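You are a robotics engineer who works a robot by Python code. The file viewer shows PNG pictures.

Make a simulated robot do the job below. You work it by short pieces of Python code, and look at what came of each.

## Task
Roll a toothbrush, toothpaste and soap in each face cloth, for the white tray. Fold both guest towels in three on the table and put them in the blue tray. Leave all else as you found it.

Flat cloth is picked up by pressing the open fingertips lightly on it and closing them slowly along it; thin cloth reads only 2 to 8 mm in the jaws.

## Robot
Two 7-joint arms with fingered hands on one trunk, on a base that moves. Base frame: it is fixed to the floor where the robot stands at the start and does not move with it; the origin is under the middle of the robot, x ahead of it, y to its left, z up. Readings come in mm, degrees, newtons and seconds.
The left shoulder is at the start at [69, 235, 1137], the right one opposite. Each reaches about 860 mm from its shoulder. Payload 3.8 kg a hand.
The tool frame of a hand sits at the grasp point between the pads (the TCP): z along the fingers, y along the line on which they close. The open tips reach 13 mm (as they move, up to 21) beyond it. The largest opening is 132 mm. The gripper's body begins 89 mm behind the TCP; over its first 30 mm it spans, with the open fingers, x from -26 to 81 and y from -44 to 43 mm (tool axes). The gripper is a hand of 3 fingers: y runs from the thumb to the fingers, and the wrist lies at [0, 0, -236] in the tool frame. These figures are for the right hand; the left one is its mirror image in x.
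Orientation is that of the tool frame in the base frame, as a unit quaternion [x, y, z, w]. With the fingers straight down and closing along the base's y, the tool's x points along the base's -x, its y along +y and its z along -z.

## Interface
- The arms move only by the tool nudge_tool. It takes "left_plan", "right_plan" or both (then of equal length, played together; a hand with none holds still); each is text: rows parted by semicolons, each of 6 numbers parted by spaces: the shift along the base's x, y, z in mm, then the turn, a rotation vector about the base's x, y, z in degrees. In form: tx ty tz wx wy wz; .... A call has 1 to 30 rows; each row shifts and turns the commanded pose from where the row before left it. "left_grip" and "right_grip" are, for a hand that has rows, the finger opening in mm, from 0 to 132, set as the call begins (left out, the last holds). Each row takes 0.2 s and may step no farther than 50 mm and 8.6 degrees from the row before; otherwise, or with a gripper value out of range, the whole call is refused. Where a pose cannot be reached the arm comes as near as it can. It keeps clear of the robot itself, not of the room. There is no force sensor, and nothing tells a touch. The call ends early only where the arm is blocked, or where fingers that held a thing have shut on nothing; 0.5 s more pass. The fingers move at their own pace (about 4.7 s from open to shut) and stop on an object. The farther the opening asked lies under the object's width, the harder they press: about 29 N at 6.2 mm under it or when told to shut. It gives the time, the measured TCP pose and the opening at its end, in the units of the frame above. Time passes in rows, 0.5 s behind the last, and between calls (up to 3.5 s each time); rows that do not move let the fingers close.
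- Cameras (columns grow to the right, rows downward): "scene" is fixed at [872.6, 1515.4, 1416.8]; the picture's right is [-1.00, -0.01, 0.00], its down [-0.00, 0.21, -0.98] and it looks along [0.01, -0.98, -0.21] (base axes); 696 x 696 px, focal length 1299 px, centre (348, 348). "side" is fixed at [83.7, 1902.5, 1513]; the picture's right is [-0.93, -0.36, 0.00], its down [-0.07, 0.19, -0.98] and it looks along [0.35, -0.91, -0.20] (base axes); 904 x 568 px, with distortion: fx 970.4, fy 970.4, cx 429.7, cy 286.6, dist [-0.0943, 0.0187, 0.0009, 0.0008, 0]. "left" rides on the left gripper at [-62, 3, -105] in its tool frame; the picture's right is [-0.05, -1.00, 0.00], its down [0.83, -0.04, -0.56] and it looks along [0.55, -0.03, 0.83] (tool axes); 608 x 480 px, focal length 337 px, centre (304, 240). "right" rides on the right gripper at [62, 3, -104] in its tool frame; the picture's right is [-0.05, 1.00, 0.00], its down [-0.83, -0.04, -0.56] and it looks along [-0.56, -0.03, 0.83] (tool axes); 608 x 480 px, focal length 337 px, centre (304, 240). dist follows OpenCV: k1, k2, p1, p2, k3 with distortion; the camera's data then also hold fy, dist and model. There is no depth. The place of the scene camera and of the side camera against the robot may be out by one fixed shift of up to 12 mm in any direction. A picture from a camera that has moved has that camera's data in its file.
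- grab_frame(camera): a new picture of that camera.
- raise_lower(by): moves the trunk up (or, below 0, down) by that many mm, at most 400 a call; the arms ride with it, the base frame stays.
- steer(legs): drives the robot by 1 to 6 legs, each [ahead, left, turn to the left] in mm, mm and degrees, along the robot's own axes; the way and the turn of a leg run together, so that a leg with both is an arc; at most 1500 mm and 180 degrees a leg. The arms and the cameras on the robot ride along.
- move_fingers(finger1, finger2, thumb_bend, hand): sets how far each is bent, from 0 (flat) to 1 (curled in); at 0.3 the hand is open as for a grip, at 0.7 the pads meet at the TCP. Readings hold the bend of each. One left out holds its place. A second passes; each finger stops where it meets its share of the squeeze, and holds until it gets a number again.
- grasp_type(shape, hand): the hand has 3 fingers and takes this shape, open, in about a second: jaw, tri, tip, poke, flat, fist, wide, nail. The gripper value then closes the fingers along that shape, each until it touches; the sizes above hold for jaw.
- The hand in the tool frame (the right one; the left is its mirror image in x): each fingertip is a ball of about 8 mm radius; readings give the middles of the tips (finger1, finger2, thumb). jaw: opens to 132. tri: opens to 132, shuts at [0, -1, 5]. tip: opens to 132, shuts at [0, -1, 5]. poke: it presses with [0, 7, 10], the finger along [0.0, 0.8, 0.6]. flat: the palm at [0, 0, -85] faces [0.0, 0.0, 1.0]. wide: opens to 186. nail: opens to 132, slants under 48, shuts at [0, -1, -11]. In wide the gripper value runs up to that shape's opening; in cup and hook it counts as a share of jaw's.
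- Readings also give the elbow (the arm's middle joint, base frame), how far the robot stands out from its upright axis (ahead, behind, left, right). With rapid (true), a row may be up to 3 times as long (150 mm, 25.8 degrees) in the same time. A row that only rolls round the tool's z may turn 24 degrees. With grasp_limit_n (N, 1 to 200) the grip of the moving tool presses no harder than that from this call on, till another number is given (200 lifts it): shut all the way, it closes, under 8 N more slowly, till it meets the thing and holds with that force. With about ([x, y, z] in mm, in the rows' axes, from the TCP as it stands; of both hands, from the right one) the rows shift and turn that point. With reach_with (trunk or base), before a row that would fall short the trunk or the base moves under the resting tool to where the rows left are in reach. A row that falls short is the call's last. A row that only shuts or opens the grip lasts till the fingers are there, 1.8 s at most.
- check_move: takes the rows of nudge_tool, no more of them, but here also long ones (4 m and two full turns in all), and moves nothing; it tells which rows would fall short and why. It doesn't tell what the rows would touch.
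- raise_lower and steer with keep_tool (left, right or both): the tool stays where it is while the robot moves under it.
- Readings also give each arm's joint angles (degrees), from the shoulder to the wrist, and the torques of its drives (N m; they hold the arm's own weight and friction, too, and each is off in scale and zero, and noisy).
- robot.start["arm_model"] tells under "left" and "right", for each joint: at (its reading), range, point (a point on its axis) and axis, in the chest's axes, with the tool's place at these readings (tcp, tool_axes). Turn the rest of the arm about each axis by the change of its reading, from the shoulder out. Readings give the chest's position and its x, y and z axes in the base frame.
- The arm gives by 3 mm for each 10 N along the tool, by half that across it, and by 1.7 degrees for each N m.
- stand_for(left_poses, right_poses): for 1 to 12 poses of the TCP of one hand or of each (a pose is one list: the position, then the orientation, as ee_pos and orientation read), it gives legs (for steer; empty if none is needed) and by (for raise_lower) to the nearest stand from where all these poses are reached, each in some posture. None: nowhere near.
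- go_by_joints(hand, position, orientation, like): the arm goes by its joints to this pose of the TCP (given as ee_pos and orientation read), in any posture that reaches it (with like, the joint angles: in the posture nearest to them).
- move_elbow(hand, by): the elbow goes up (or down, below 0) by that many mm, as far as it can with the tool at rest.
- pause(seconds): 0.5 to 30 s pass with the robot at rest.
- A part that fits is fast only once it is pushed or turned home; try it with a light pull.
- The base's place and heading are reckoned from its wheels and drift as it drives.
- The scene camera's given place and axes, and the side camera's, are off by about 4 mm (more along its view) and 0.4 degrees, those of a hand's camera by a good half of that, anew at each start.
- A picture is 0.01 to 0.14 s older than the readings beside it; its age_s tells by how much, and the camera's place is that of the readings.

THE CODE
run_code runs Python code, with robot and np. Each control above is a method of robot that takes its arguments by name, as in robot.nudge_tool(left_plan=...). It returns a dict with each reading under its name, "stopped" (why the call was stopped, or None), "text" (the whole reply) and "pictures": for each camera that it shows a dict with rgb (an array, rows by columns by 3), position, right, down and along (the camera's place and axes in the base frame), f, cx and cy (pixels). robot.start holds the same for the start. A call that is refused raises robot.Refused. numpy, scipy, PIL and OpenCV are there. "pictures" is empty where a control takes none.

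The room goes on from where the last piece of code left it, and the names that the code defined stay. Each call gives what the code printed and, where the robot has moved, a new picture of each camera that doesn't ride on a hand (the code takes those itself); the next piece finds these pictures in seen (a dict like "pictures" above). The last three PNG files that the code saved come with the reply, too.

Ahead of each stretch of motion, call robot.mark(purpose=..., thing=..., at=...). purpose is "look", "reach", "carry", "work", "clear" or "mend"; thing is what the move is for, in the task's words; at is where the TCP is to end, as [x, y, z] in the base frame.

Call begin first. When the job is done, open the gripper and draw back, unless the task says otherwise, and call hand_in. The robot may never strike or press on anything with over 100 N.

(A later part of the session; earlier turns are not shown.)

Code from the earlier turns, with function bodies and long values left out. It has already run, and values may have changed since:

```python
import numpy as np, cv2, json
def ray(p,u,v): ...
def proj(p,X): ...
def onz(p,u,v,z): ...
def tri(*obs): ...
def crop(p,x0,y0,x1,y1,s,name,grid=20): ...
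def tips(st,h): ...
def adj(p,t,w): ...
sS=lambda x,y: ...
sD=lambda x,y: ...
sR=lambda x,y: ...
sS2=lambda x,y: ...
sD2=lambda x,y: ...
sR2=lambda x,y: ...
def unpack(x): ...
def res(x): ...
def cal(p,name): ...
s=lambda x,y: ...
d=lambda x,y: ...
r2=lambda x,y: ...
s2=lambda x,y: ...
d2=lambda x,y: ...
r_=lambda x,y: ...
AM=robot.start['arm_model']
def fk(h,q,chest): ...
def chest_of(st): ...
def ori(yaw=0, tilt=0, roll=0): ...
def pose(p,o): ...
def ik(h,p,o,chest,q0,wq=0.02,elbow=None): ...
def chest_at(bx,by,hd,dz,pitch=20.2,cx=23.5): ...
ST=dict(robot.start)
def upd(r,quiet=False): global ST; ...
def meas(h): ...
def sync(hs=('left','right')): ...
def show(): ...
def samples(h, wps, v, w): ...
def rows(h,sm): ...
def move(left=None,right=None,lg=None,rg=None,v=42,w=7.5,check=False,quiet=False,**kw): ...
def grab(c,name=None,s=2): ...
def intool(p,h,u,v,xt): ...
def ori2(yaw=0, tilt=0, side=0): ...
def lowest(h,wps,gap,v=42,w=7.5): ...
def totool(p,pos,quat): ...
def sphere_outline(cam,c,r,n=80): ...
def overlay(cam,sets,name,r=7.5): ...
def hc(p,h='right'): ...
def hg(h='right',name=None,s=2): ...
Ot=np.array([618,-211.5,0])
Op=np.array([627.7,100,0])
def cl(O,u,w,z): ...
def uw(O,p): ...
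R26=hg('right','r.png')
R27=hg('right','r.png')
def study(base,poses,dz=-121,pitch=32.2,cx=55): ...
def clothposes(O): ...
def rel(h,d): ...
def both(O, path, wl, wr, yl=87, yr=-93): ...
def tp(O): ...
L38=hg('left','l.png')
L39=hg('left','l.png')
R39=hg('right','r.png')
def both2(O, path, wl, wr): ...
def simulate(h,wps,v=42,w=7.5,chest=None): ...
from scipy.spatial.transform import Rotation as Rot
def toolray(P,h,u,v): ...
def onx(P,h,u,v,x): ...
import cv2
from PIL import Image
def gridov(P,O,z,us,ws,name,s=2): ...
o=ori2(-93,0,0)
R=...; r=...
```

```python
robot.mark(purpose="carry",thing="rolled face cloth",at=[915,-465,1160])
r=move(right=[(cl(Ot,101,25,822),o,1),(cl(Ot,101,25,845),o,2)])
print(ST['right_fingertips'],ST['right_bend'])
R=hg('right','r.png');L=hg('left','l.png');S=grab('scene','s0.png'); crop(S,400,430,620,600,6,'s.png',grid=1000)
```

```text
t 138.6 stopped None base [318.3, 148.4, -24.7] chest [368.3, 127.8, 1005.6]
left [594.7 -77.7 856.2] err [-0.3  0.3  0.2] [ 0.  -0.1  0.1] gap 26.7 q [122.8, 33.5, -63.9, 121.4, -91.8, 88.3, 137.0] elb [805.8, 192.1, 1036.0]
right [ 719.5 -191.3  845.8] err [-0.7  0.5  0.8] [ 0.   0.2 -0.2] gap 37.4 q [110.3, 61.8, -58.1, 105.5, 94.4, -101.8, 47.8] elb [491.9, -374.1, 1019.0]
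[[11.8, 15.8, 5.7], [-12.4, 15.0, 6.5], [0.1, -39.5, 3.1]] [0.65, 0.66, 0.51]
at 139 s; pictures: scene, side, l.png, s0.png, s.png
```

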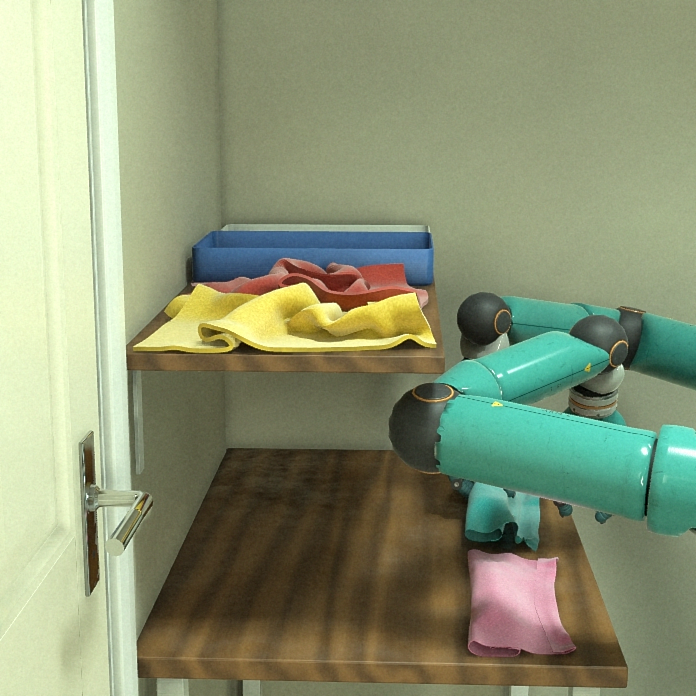

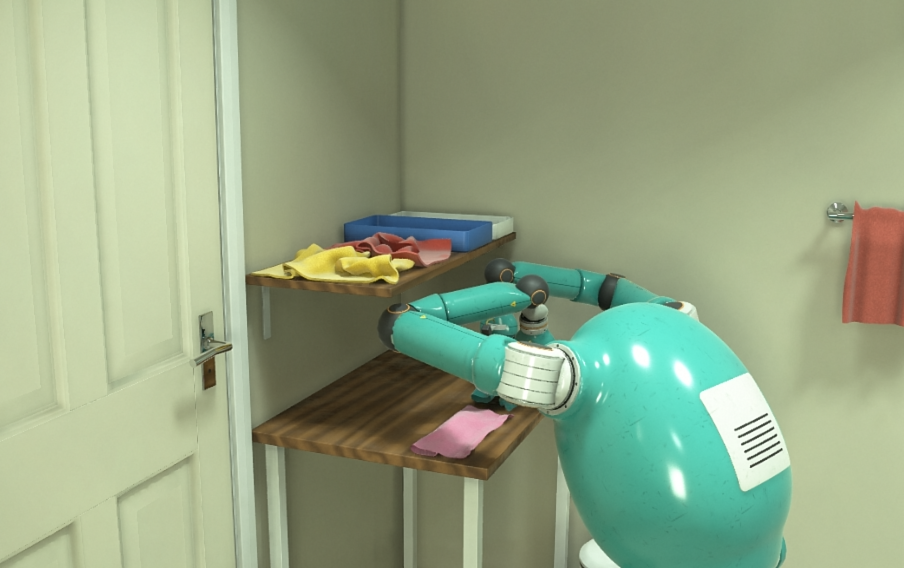

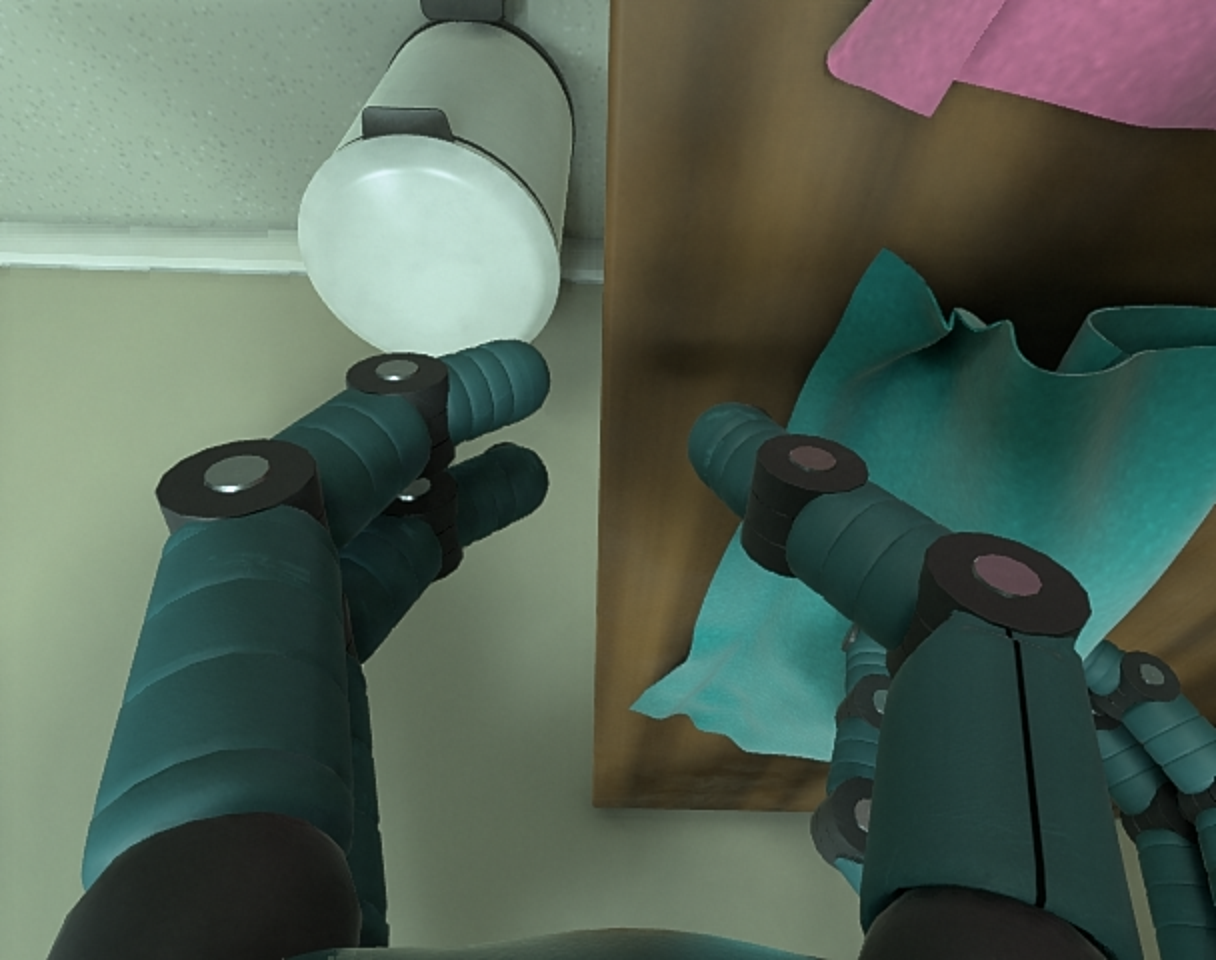

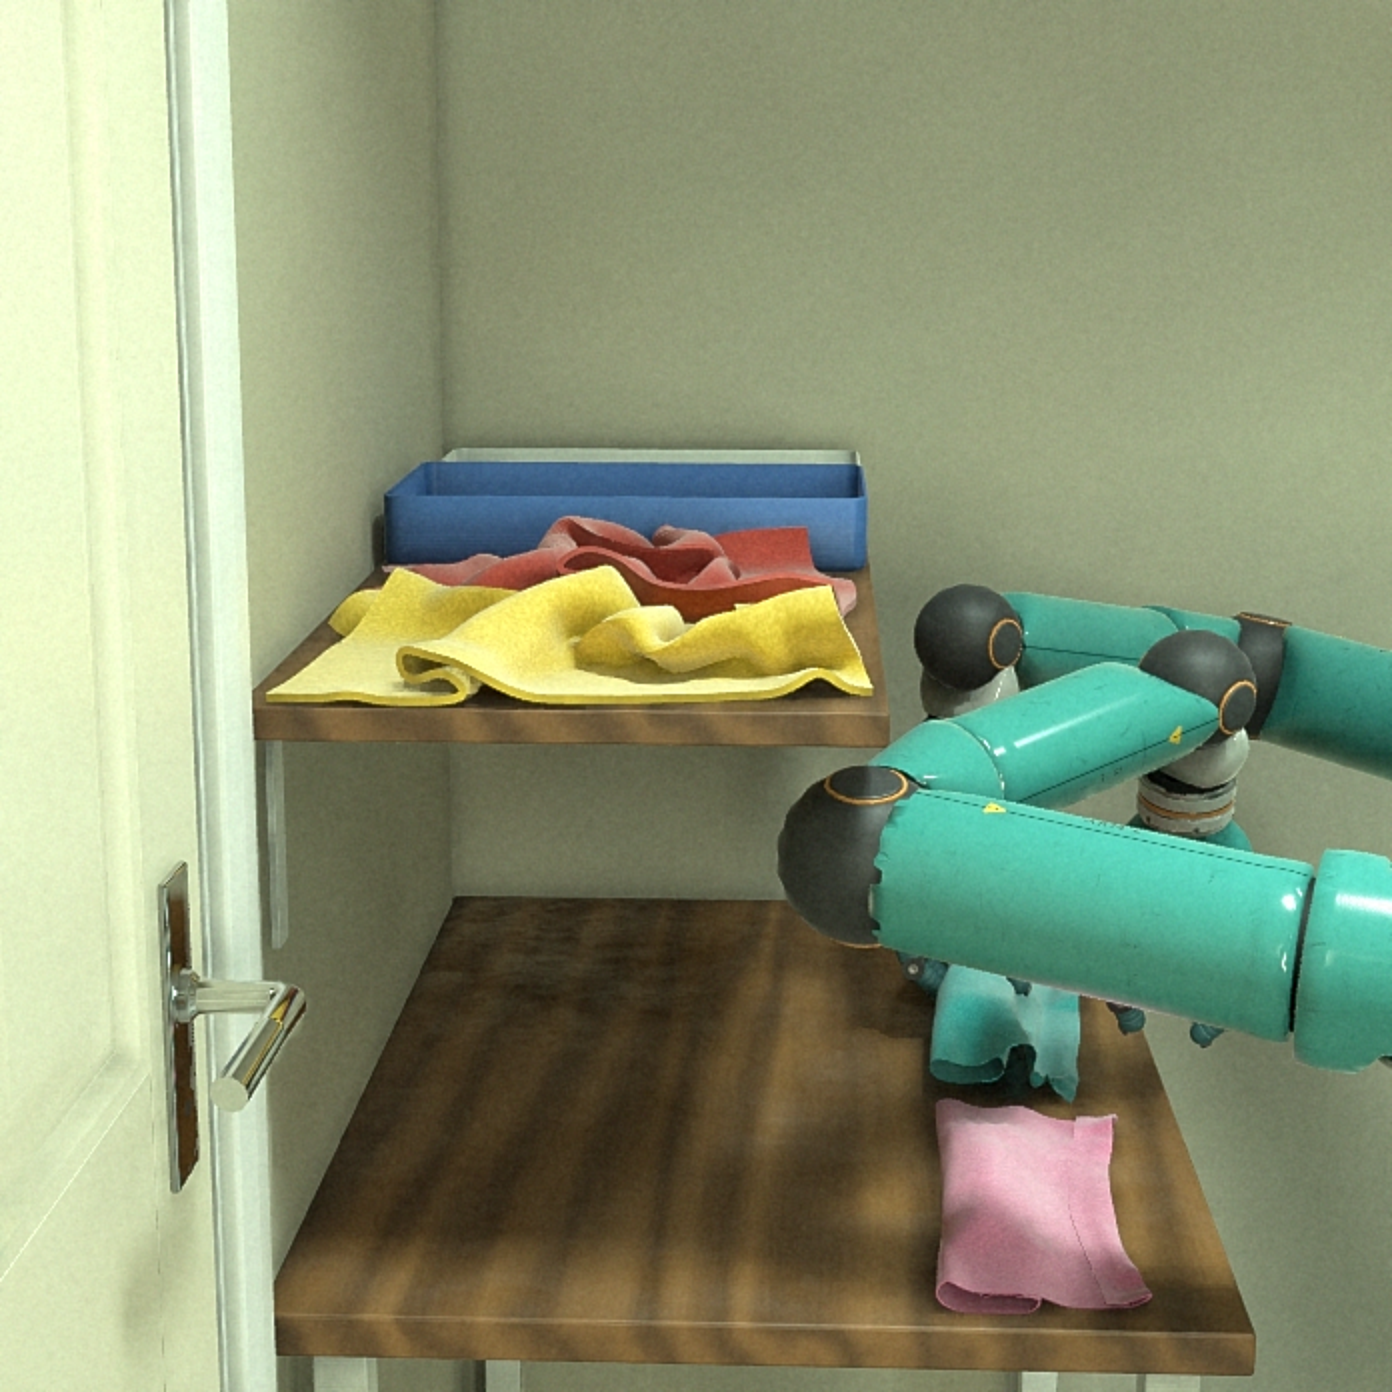

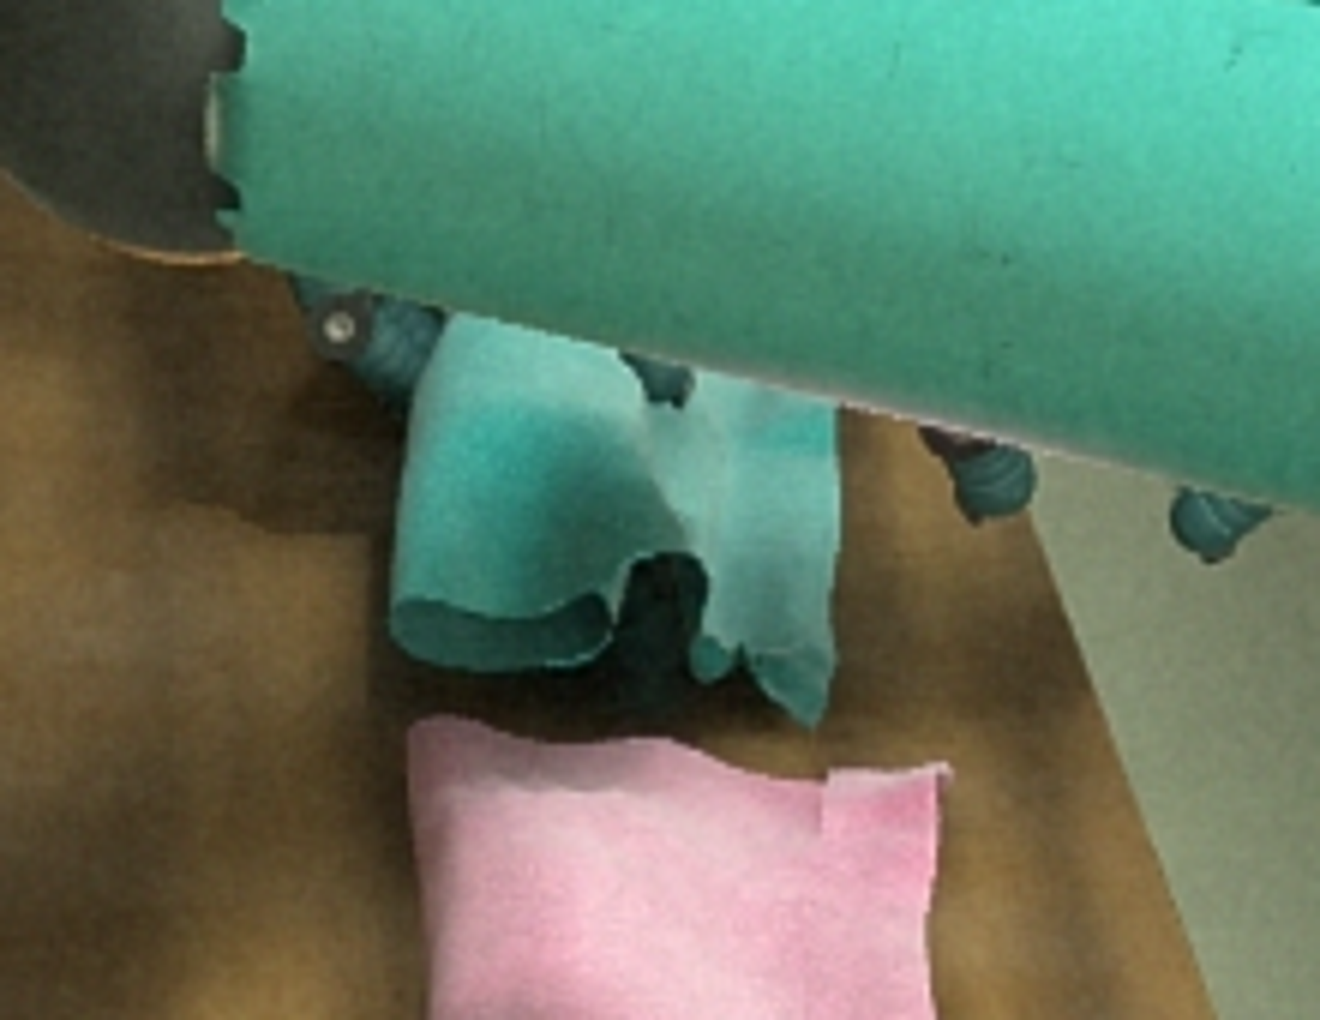

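View r.png

```text
The path r.png is not an absolute path, it should start with `/`. Maybe you meant /r.png?
```

```python
R=hg('right','r.png')
```

```text
at 139 s; pictures: r.png
```

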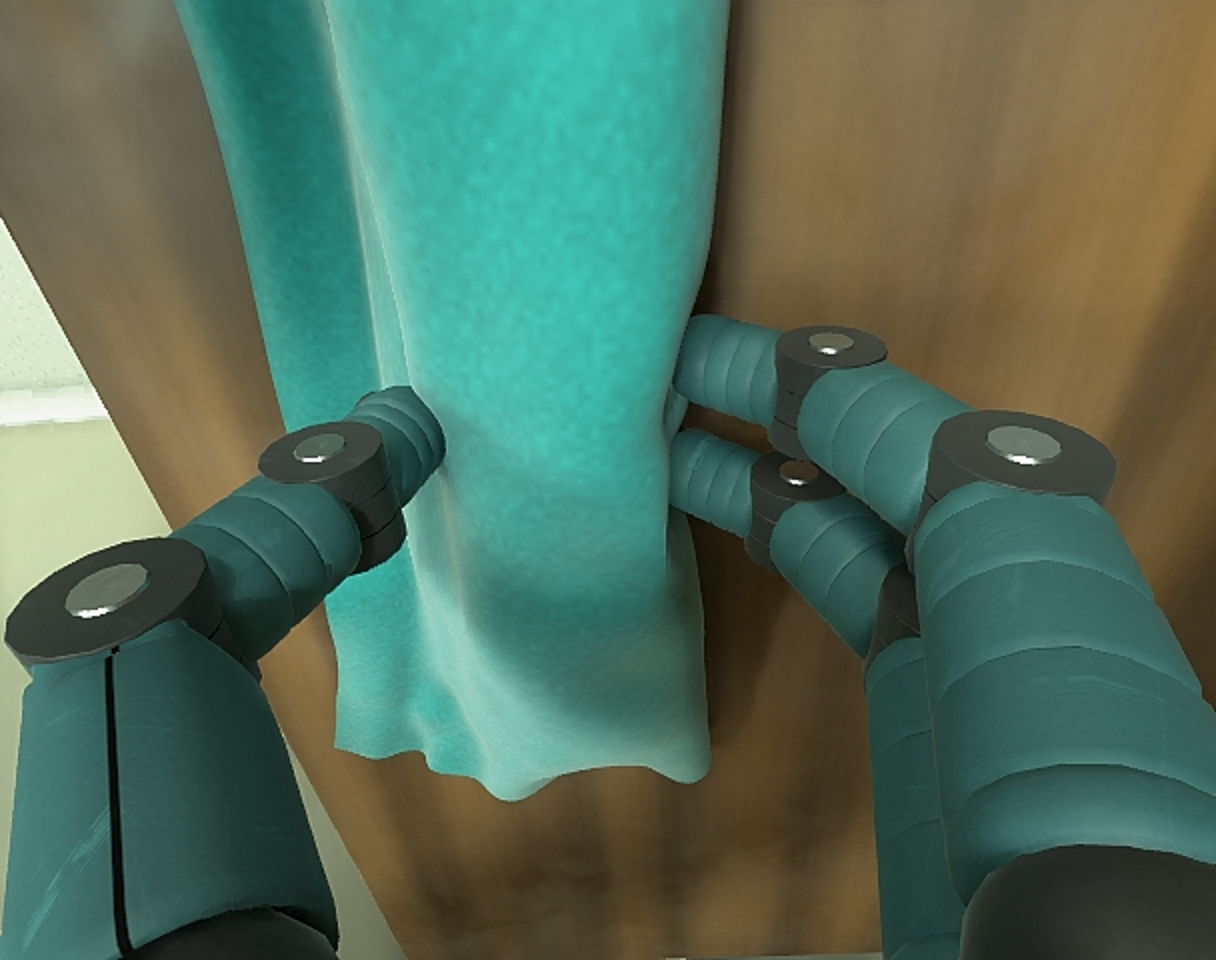

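```python
import inspect
def legs_to(x,y,hd):
    bx,by,bh=ST['robot x, y, heading']; th=hd-bh
    d=np.array([x-bx,y-by]); a=np.radians(-(bh+th/2))
    v=np.array([np.cos(a)*d[0]-np.sin(a)*d[1],np.sin(a)*d[0]+np.cos(a)*d[1]])
    k=1 if abs(th)<1e-3 else np.radians(th/2)/np.sin(np.radians(th/2))
    return [[float(v[0]*k),float(v[1]*k),float(th)]]
print(legs_to(332,110,12))
q=np.array(ST['right_joint angles'])
for f in np.linspace(0,1,5):
    ch=chest_at(318+14*f,148-38*f,-24.7+36.7*f,-121,32.2,55)
    res=ik('right',np.array([715,-192,895.]),ori2(-93,-6,0),ch,q); q=res[0]
    print(f,[np.round(x,0) for x in res])
for dz,pi,cx in((-60,26.5,40),(0,20.2,23.5),(30,16,15)):
    ch=chest_at(332,110,12,dz,pi,cx)
    res=ik('right',np.array([715,-192,895.+121+dz]),ori2(-93,-6,0),ch,q); q=res[0]
    print(dz,[np.round(x,0) for x in res])
for p,o in (((715,-230,1150),ori2(-70,0,0)),((730,-290,1270),ori2(-40,0,-5)),((830,-370,1280),ori2(-10,0,-15)),((912,-400,1260),ori2(-2,0,-20)),((912,-462,1158),ori2(-2,0,-20)),((912,-406,1160),ori2(-2,0,0))):
    res=ik('right',np.array(p,float),o,ch,q); q=res[0]
    print(p,[np.round(x,0) for x in res])
```

```text
[[18.172119566565467, -37.283272422404664, 36.7]]
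0.0 [array([ 112.,   64.,  -53.,  103.,  102., -103.,   46.]), np.float64(0.0), array([ 483., -382., 1037.])]
0.25 [array([ 107.,   79.,  -50.,  113.,  107., -100.,   50.]), np.float64(0.0), array([ 496., -405., 1047.])]
0.5 [array([103.,  96., -49., 122., 112., -95.,  52.]), np.float64(0.0), array([ 499., -417., 1073.])]
0.75 [array([101., 116., -53., 130., 118., -87.,  49.]), np.float64(0.0), array([ 489., -413., 1110.])]
1.0 [array([104., 135., -61., 136., 122., -82.,  45.]), np.float64(0.0), array([ 475., -396., 1134.])]
-60 [array([101., 129., -63., 134., 120., -83.,  46.]), np.float64(0.0), array([ 479., -403., 1191.])]
0 [array([ 97., 124., -66., 131., 119., -84.,  48.]), np.float64(0.0), array([ 483., -408., 1248.])]
30 [array([ 95., 120., -68., 130., 117., -84.,  48.]), np.float64(0.0), array([ 485., -410., 1277.])]
(715, -230, 1150) [array([ 104.,  117.,  -58.,  118.,  121., -108.,   25.]), np.float64(0.0), array([ 500., -407., 1278.])]
(730, -290, 1270) [array([  33.,  136.,    0.,   84.,  132., -114.,  -34.]), np.float64(0.0), array([ 477., -337., 1384.])]
(830, -370, 1280) [array([  -5.,  145.,   11.,   50.,  127., -109.,  -89.]), np.float64(0.0), array([ 566., -272., 1395.])]
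(912, -400, 1260) [array([ -46.,  147.,   87.,   20.,   72., -114., -108.]), np.float64(11.0), array([ 655., -244., 1325.])]
(912, -462, 1158) [array([ -60.,  137.,   88.,   30.,   79., -104., -104.]), np.float64(0.0), array([ 644., -301., 1281.])]
(912, -406, 1160) [array([ -60.,  144.,   98.,   11.,   86., -112., -111.]), np.float64(5.0), array([ 664., -268., 1285.])]
at 139 s; pictures: none, as the robot has not moved
```

```python
print(np.round(ori2(-2,10,0).apply([0,0,-236]),1),np.round(ori2(-2,0,-20).apply([0,0,-236]),1))
def P7(p,o): return [float(v) for v in p]+[float(v) for v in o.as_quat()]
for t in (0,6,12):
    ps=[P7((912,-462,1158),ori2(-2,t,-20)),P7((912,-406,1160),ori2(-2,t,0)),P7((905,-400,1245),ori2(-2,t+8,-15))]
    r_=robot.stand_for(right_poses=ps)
    print(t,r_['text'] if isinstance(r_,dict) else r_)
```

```text
[-41.    1.4 232.4] [  2.8  80.7 221.8]
0 legs: None
by: None
6 legs: None
by: None
12 legs: None
by: None
at 139 s; pictures: scene, side
```

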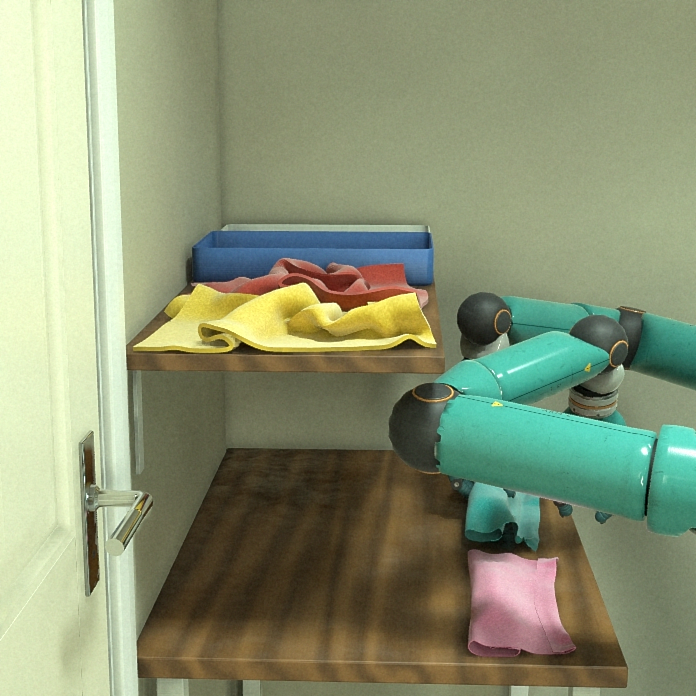

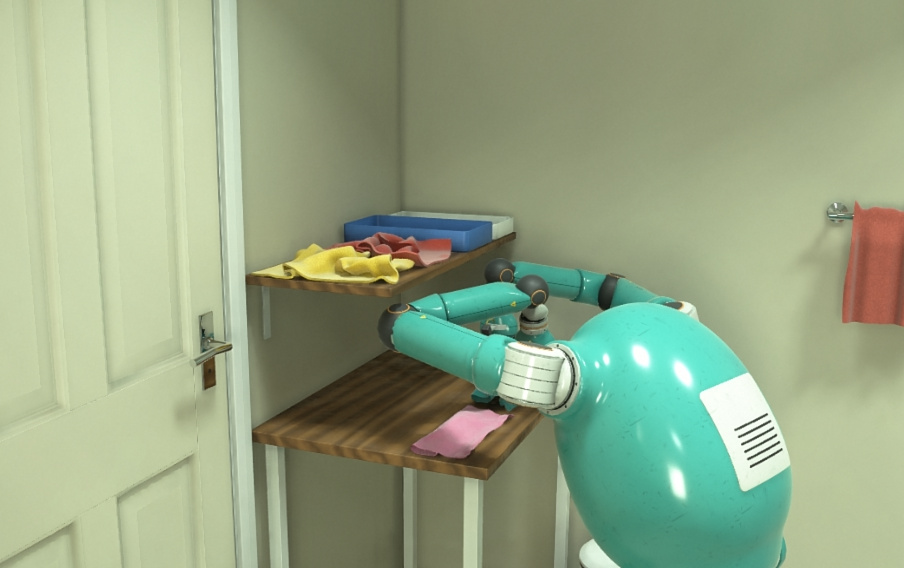

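```python
def endstand(legs):
    bx,by,bh=ST['robot x, y, heading']
    for a,l,t in legs:
        k=1 if abs(t)<1e-3 else np.sin(np.radians(t/2))/np.radians(t/2)
        an=np.radians(bh+t/2)
        bx+=k*(np.cos(an)*a-np.sin(an)*l); by+=k*(np.sin(an)*a+np.cos(an)*l); bh+=t
    return np.round([bx,by,bh],0)
for p,o in (((912,-462,1158),(0,-20)),((912,-462,1158),(10,-20)),((912,-462,1158),(20,-20)),((912,-462,1158),(30,-20)),((912,-406,1160),(0,0)),((912,-406,1160),(10,0)),((912,-406,1160),(20,0)),((912,-406,1160),(30,0)),((905,-400,1245),(20,-15)),((905,-400,1245),(30,-15))):
    r_=robot.stand_for(right_poses=[P7(p,ori2(-2,*o))])
    print(p,o,r_.get('legs'),r_.get('by'), endstand(r_['legs']) if r_.get('legs') is not None else '')
print(AM['right']['range'],AM['right']['at'],AM['right']['point'],AM['right']['axis'])
print(robot.start['chest position'],robot.start['chest axes'],robot.start['trunk travel left (down, up)'])
```

```text
(912, -462, 1158) (0, -20) None None 
(912, -462, 1158) (10, -20) [[0.0, 0.0, 60.0]] 100.0 [318. 148.  35.]
(912, -462, 1158) (20, -20) [[0.0, 0.0, 30.0]] 100.0 [318. 148.   5.]
(912, -462, 1158) (30, -20) [[0.0, 0.0, 30.0]] 100.0 [318. 148.   5.]
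(912, -406, 1160) (0, 0) None None 
(912, -406, 1160) (10, 0) None None 
(912, -406, 1160) (20, 0) [[0.0, 0.0, 30.0]] 100.0 [318. 148.   5.]
(912, -406, 1160) (30, 0) [[0.0, 0.0, 30.0]] 100.0 [318. 148.   5.]
(905, -400, 1245) (20, -15) [[0.0, 0.0, 60.0]] 100.0 [318. 148.  35.]
(905, -400, 1245) (30, -15) [[0.0, 0.0, 30.0]] 100.0 [318. 148.   5.]
[[-66.0, 170.0], [-23.0, 147.0], [-147.0, 147.0], [2.0, 144.0], [-164.0, 164.0], [-115.0, 115.0], [-172.0, 172.0]] [163.11, 71.5, -101.53, 81.39, 132.3, -115.44, -43.65] [[20.0, -173.9, 0.0], [25.9, -231.1, 38.1], [42.3, -290.2, 112.9], [93.1, -405.8, 302.3], [138.4, -364.7, 381.1], [228.0, -232.4, 505.2], [246.8, -232.7, 453.5]] [[0.0, -0.9553, 0.2955], [0.9569, -0.0859, -0.2776], [0.1695, -0.6109, 0.7733], [-0.8904, 0.2414, 0.3859], [0.443, 0.654, 0.6132], [0.6764, -0.6927, 0.2501], [0.341, -0.0065, -0.9401]]
[23.5, -0.0, 1127.2] [[0.9386, 0.0, -0.3451], [0.0, 1.0, 0.0], [0.3451, 0.0, 0.9386]] [-424.0, 57.0]
at 139 s; pictures: scene, side
```

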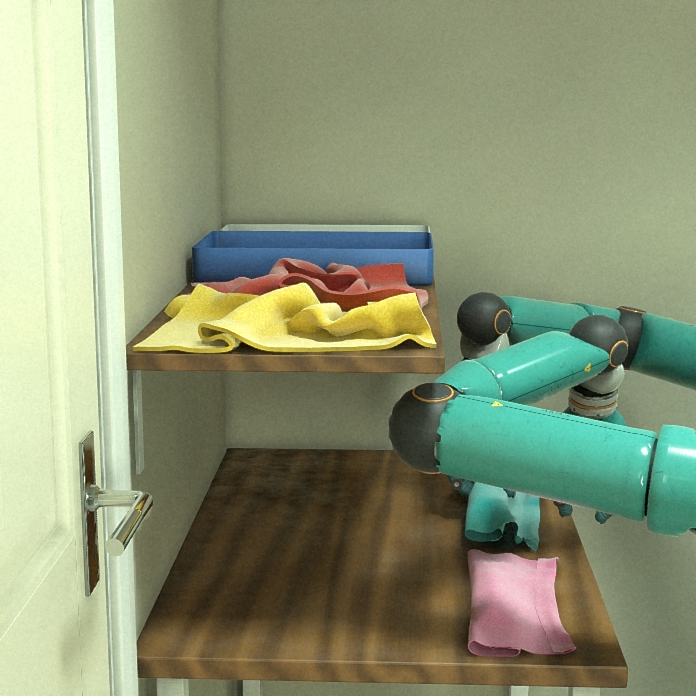

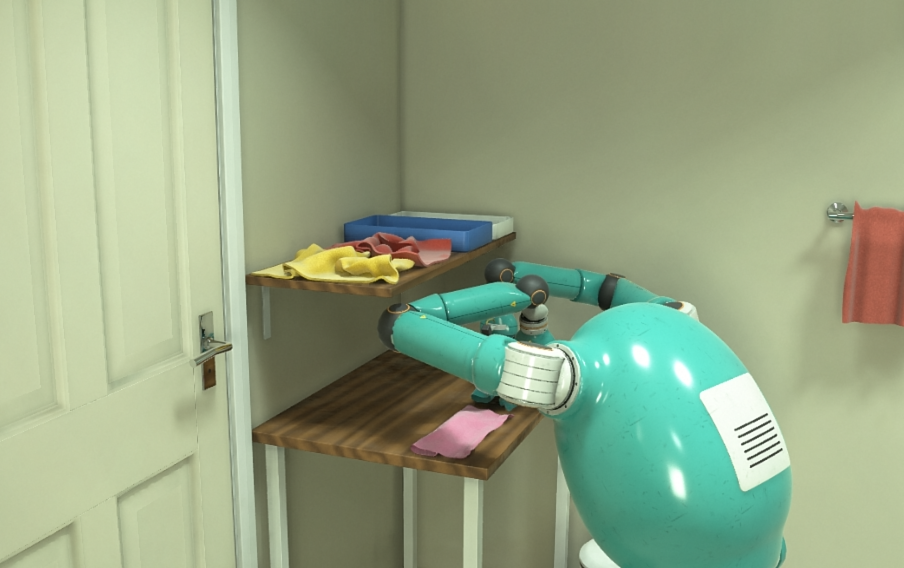

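```python
from scipy.optimize import least_squares
import inspect
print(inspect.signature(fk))
out=fk('right',np.array(ST['right_joint angles']),chest_of(ST)); print(type(out),[type(x) for x in out]); print(out)
print(chest_at(332,110,12,0))
```

```text
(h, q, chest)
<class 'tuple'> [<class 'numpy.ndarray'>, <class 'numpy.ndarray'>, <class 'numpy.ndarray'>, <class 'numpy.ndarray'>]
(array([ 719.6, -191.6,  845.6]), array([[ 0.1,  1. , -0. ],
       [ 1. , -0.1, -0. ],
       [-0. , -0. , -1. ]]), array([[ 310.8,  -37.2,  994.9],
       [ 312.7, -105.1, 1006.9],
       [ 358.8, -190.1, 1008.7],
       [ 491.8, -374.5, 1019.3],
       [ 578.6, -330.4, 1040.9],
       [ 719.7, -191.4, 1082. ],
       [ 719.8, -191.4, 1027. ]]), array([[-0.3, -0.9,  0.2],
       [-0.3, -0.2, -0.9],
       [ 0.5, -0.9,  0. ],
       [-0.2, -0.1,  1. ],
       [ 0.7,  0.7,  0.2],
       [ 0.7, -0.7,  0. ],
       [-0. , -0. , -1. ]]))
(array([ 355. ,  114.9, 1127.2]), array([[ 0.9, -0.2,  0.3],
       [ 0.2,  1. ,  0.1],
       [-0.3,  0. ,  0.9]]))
at 139 s; pictures: none, as the robot has not moved
```

```python
def best_ik(h,p,o,ch,seeds,soft=None):
    rng=np.array(AM[h]['range']); Rm=o.as_matrix()
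    def res(q):
        t,Rt,pts,ax=fk(h,q,ch)
        e=Rot.from_matrix(Rt@Rm.T).as_rotvec()
        m=np.minimum(q-rng[:,0],rng[:,1]-q)
        return np.concatenate([(t-p)*1.0,e*400,0.02*np.maximum(0,25-m)**1.5])
    best=None
    for s in seeds:
        s=np.clip(np.array(s,float),rng[:,0]+1,rng[:,1]-1)
        r_=least_squares(res,s,bounds=(rng[:,0],rng[:,1]),max_nfev=60)
        if best is None or r_.cost<best.cost: best=r_
    q=best.x; t,Rt,pts,ax=fk(h,q,ch)
    m=np.minimum(q-rng[:,0],rng[:,1]-q)
    return q,np.linalg.norm(t-p),m.min(),pts[3]
seedsR=[[120,110,-60,50,130,-105,-30],[150,100,-90,50,130,-105,-30],[60,130,-20,50,130,-105,-60]]
for base in ((335,110,0),(335,110,12),(338,95,12),(338,95,25)):
  for dz,pi,cx in((0,20.2,23.5),(55,12,5)):
    ch=chest_at(*base,dz,pi,cx)
    print(base,dz)
    for p,o in (((910,-462,1158),(6,-20)),((910,-406,1160),(6,0)),((910,-406,1160),(14,0)),((905,-400,1245),(20,-15))):
        q,e,m,el=best_ik('right',np.array(p,float),ori2(-2,*o),ch,seedsR)
        print('   ',p,o,np.round(q),'err %.1f margin %.1f'%(e,m),np.round(el))
```

```text
(335, 110, 0) 0
    (910, -462, 1158) (6, -20) [ 142.   72. -124.   43.  104.  -93.  -97.] err 0.0 margin 21.8 [ 607. -318. 1304.]
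    (910, -406, 1160) (6, 0) [ 140.   70. -126.   32.  126.  -99. -103.] err 0.0 margin 15.9 [ 619. -306. 1302.]
    (910, -406, 1160) (14, 0) [ 144.   81. -116.   51.  115.  -91.  -93.] err 0.0 margin 24.1 [ 572. -351. 1301.]
    (905, -400, 1245) (20, -15) [ 150.   80. -108.   58.   95.  -97.  -83.] err 0.0 margin 18.1 [ 562. -341. 1324.]
(335, 110, 0) 55
    (910, -462, 1158) (6, -20) [ 121.   72. -110.   46.   98.  -90.  -93.] err 0.0 margin 25.0 [ 599. -329. 1329.]
    (910, -406, 1160) (6, 0) [ 125.   68. -123.   37.  127.  -92. -101.] err 0.0 margin 23.4 [ 606. -315. 1339.]
    (910, -406, 1160) (14, 0) [117.  81. -97.  55. 109. -88. -90.] err 0.0 margin 27.5 [ 564. -365. 1321.]
    (905, -400, 1245) (20, -15) [ 133.   81. -104.   64.   95.  -90.  -79.] err 0.0 margin 25.0 [ 547. -354. 1362.]
(335, 110, 12) 0
    (910, -462, 1158) (6, -20) [-24. 130.  42.  46. 100. -97. -97.] err 0.0 margin 16.7 [ 610. -324. 1289.]
    (910, -406, 1160) (6, 0) [ 153.   94. -123.   50.  107. -103.  -95.] err 0.0 margin 11.7 [ 613. -344. 1289.]
    (910, -406, 1160) (14, 0) [ 149.  103. -108.   63.   99. -100.  -88.] err 0.0 margin 14.7 [ 584. -374. 1262.]
    (905, -400, 1245) (20, -15) [  5. 130.  29.  59. 103. -97. -85.] err 0.0 margin 17.5 [ 565. -334. 1319.]
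(335, 110, 12) 55
    (910, -462, 1158) (6, -20) [ 134.   93. -123.   62.   93.  -91.  -88.] err 0.0 margin 23.7 [ 595. -355. 1334.]
    (910, -406, 1160) (6, 0) [ 135.   93. -123.   55.  113.  -93.  -93.] err 0.0 margin 21.9 [ 597. -352. 1336.]
    (910, -406, 1160) (14, 0) [ 123.  102. -101.   68.  104.  -90.  -87.] err 0.0 margin 25.0 [ 565. -383. 1310.]
    (905, -400, 1245) (20, -15) [ 148.  100. -115.   76.   88.  -96.  -77.] err 0.0 margin 18.7 [ 558. -374. 1340.]
(338, 95, 12) 0
    (910, -462, 1158) (6, -20) [-18. 130.  37.  51. 101. -97. -93.] err 0.0 margin 17.1 [ 605. -342. 1294.]
    (910, -406, 1160) (6, 0) [ -19.  132.   34.   42.  125. -100.  -98.] err 0.0 margin 14.7 [ 612. -332. 1298.]
    (910, -406, 1160) (14, 0) [ 149.  104. -107.   67.   99. -101.  -85.] err 0.0 margin 14.3 [ 583. -392. 1260.]
    (905, -400, 1245) (20, -15) [  7. 130.  28.  63. 103. -97. -82.] err 0.0 margin 17.3 [ 564. -349. 1322.]
(338, 95, 12) 55
    (910, -462, 1158) (6, -20) [ 136.   94. -123.   66.   93.  -92.  -85.] err 0.0 margin 22.8 [ 594. -372. 1335.]
    (910, -406, 1160) (6, 0) [ 137.   94. -123.   60.  112.  -93.  -89.] err 0.0 margin 22.0 [ 594. -371. 1337.]
    (910, -406, 1160) (14, 0) [ 124.  103. -101.   72.  103.  -90.  -83.] err 0.0 margin 25.0 [ 564. -400. 1310.]
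    (905, -400, 1245) (20, -15) [ 148.  100. -115.   78.   88.  -97.  -74.] err 0.0 margin 17.8 [ 560. -389. 1340.]
(338, 95, 25) 0
    (910, -462, 1158) (6, -20) [ 53. 129. -39.  67. 102. -96. -92.] err 0.0 margin 18.3 [ 603. -344. 1301.]
    (910, -406, 1160) (6, 0) [ 46. 130. -36.  59. 125. -98. -97.] err 0.0 margin 17.1 [ 607. -336. 1309.]
    (910, -406, 1160) (14, 0) [ 79. 129. -53.  71. 112. -96. -90.] err 0.0 margin 17.7 [ 577. -368. 1279.]
    (905, -400, 1245) (20, -15) [  65.  133.  -30.   74.  101. -100.  -83.] err 0.0 margin 14.3 [ 570. -350. 1311.]
(338, 95, 25) 55
    (910, -462, 1158) (6, -20) [ 48. 123. -43.  73.  99. -91. -86.] err 0.0 margin 24.2 [ 594. -365. 1337.]
    (910, -406, 1160) (6, 0) [ 44. 124. -40.  67. 120. -91. -92.] err 0.0 margin 23.5 [ 594. -361. 1342.]
    (910, -406, 1160) (14, 0) [ 94. 124. -74.  78. 105. -91. -85.] err 0.0 margin 22.6 [ 567. -392. 1303.]
    (905, -400, 1245) (20, -15) [ 68. 128. -43.  84.  97. -95. -76.] err 0.0 margin 19.4 [ 556. -375. 1344.]
at 139 s; pictures: none, as the robot has not moved
```

```python
lg_=legs_to(333,110,3); print(lg_)
r=robot.steer(legs=lg_,keep_tool='right'); upd(r); sync()
print(r['stopped']); print(ST['robot x, y, heading'],ST['right_ee_pos'],ST['left_ee_pos'],ST['right_finger_gap'],ST['right_elbow'],ST['left_elbow'],ST['right_joint angles'],ST['left_joint angles'])
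R=hg('right','r.png');L=hg('left','l.png')
```

```text
[[21.878012601673923, -35.28910053376078, 27.7]]
t 143.3 stopped None base [333.9, 110.2, 2.0] chest [387.5, 113.7, 1005.8]
left [681.7  32.  856.6] err [ 86.7 110.    0.6] [-0.  -0.1 26.9] gap 26.7 q [122.8, 33.5, -63.9, 121.4, -91.8, 88.3, 137.0] elb [749.0, 367.9, 1036.1]
right [ 714.  -198.6  845.1] err [-6.2 -6.8  0.1] [ 0.   0.3 -0.9] gap 37.4 q [91.7, 110.0, -49.2, 134.2, 108.4, -85.8, 57.6] elb [517.1, -421.7, 1094.0]
None
[333.9, 110.2, 2.0] [714.0, -198.6, 845.1] [681.7, 32.0, 856.6] 37.4 [517.1, -421.7, 1094.0] [749.0, 367.9, 1036.1] [91.7, 110.0, -49.2, 134.2, 108.4, -85.8, 57.6] [122.8, 33.5, -63.9, 121.4, -91.8, 88.3, 137.0]
at 144 s; pictures: scene, side, r.png, l.png
```

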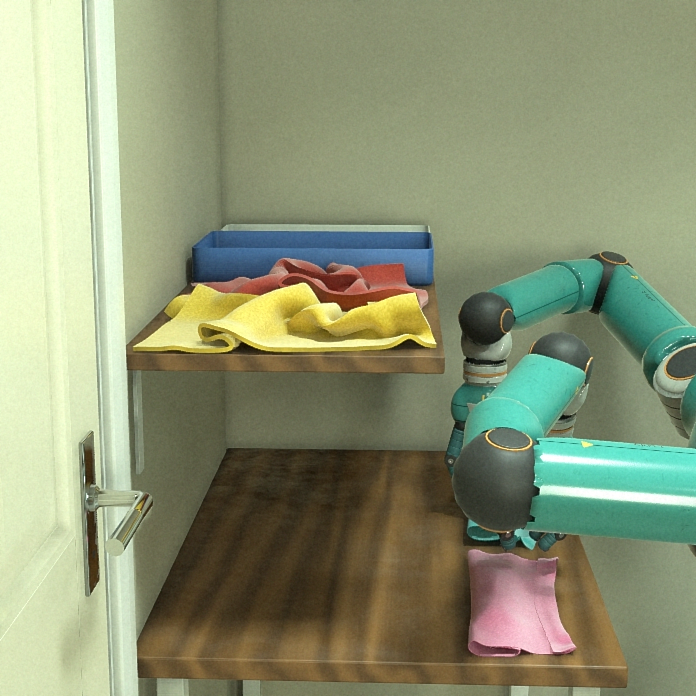

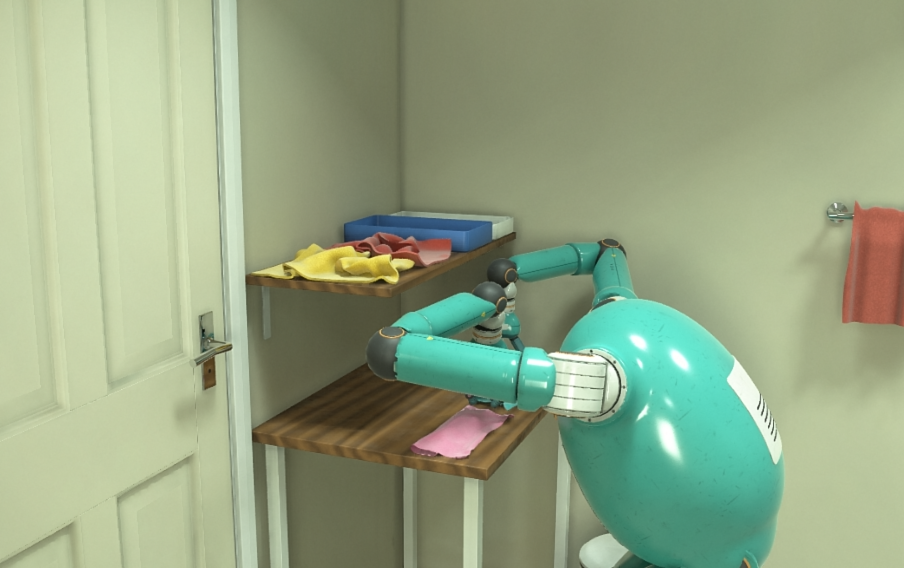

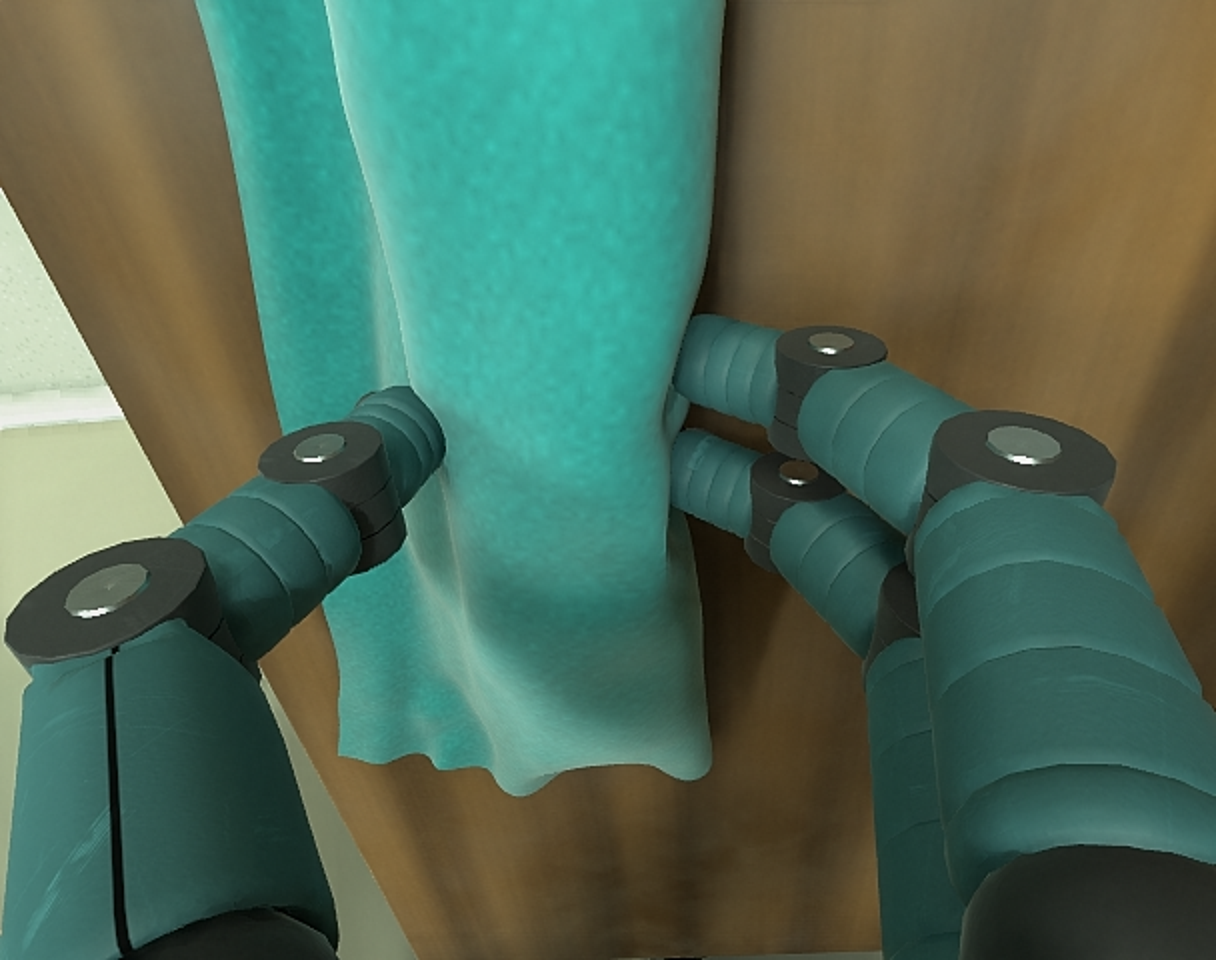

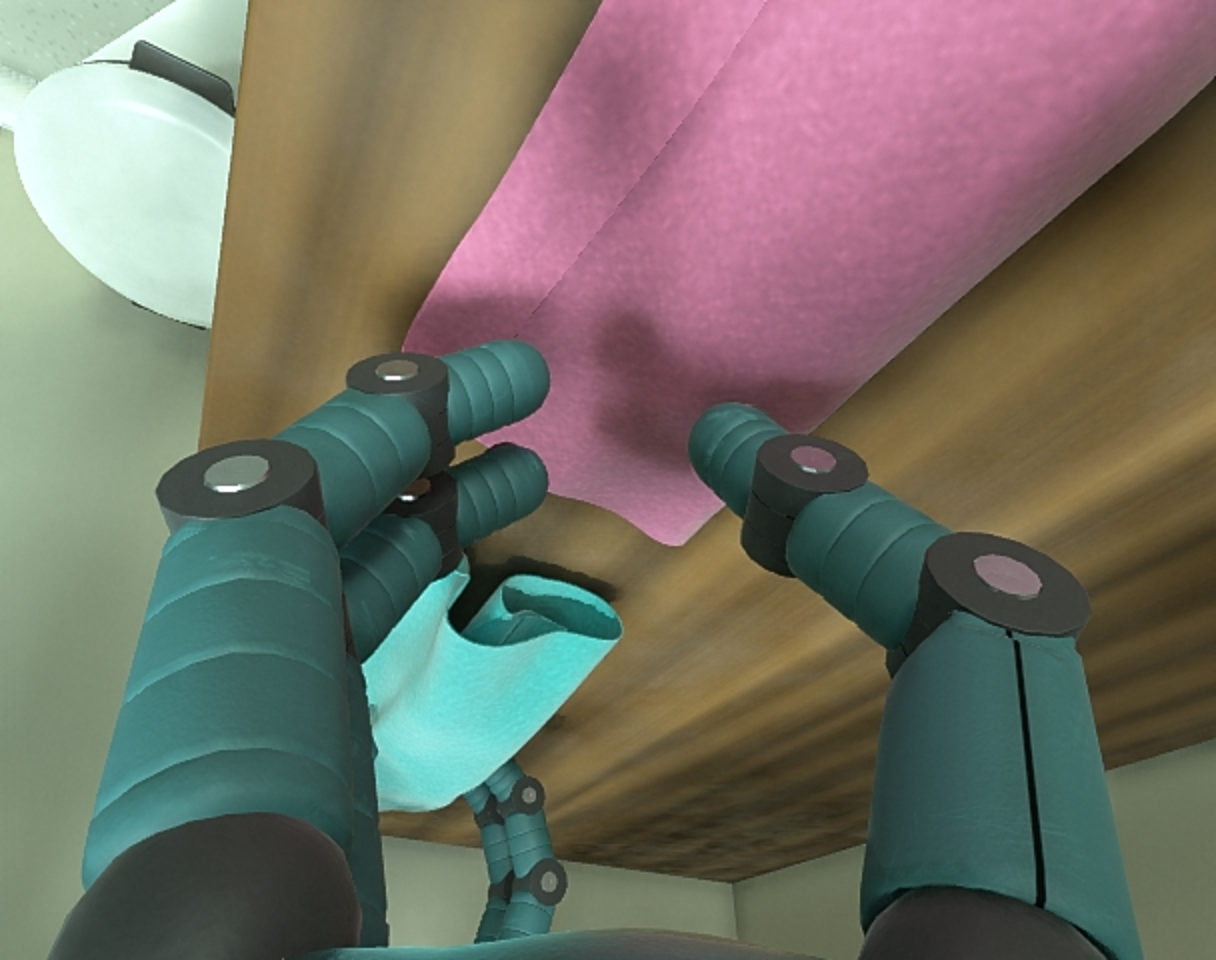

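```python
r=robot.raise_lower(by=175); upd(r); sync()
print(r['stopped']); print(ST['chest position'],ST['chest axes'],ST['trunk travel left (down, up)'])
print(ST['right_ee_pos'],ST['left_ee_pos'],ST['right_finger_gap'],ST['right_elbow'],ST['left_elbow'],ST['right_joint angles'],ST['left_joint angles'])
R=hg('right','r.png');L=hg('left','l.png');S=grab('scene','s.png')
```

```text
t 146.5 stopped None base [334.1, 110.1, 2.0] chest [319.6, 110.8, 1181.0]
left [ 683.4   31.2 1029.3] err [  1.7  -0.8 172.7] [ 0.2  0.3 -0.1] gap 26.7 q [97.4, 29.1, -64.3, 109.5, -92.4, 85.0, 122.6] elb [675.0, 382.1, 1216.9]
right [ 715.4 -199.4 1018.3] err [  1.4  -0.8 173.2] [ 0.2 -0.  -0. ] gap 37.6 q [61.2, 84.9, -38.8, 119.5, 98.4, -98.2, 56.3] elb [513.1, -414.9, 1209.2]
None
[319.6, 110.8, 1181.0] [[0.9899, 0.0335, -0.138], [-0.0338, 0.9994, 0.0002], [0.1379, 0.0045, 0.9904]] [-479.0, 2.0]
[715.4, -199.4, 1018.3] [683.4, 31.2, 1029.3] 37.6 [513.1, -414.9, 1209.2] [675.0, 382.1, 1216.9] [61.2, 84.9, -38.8, 119.5, 98.4, -98.2, 56.3] [97.4, 29.1, -64.3, 109.5, -92.4, 85.0, 122.6]
at 148 s; pictures: scene, side, r.png, l.png, s.png
```

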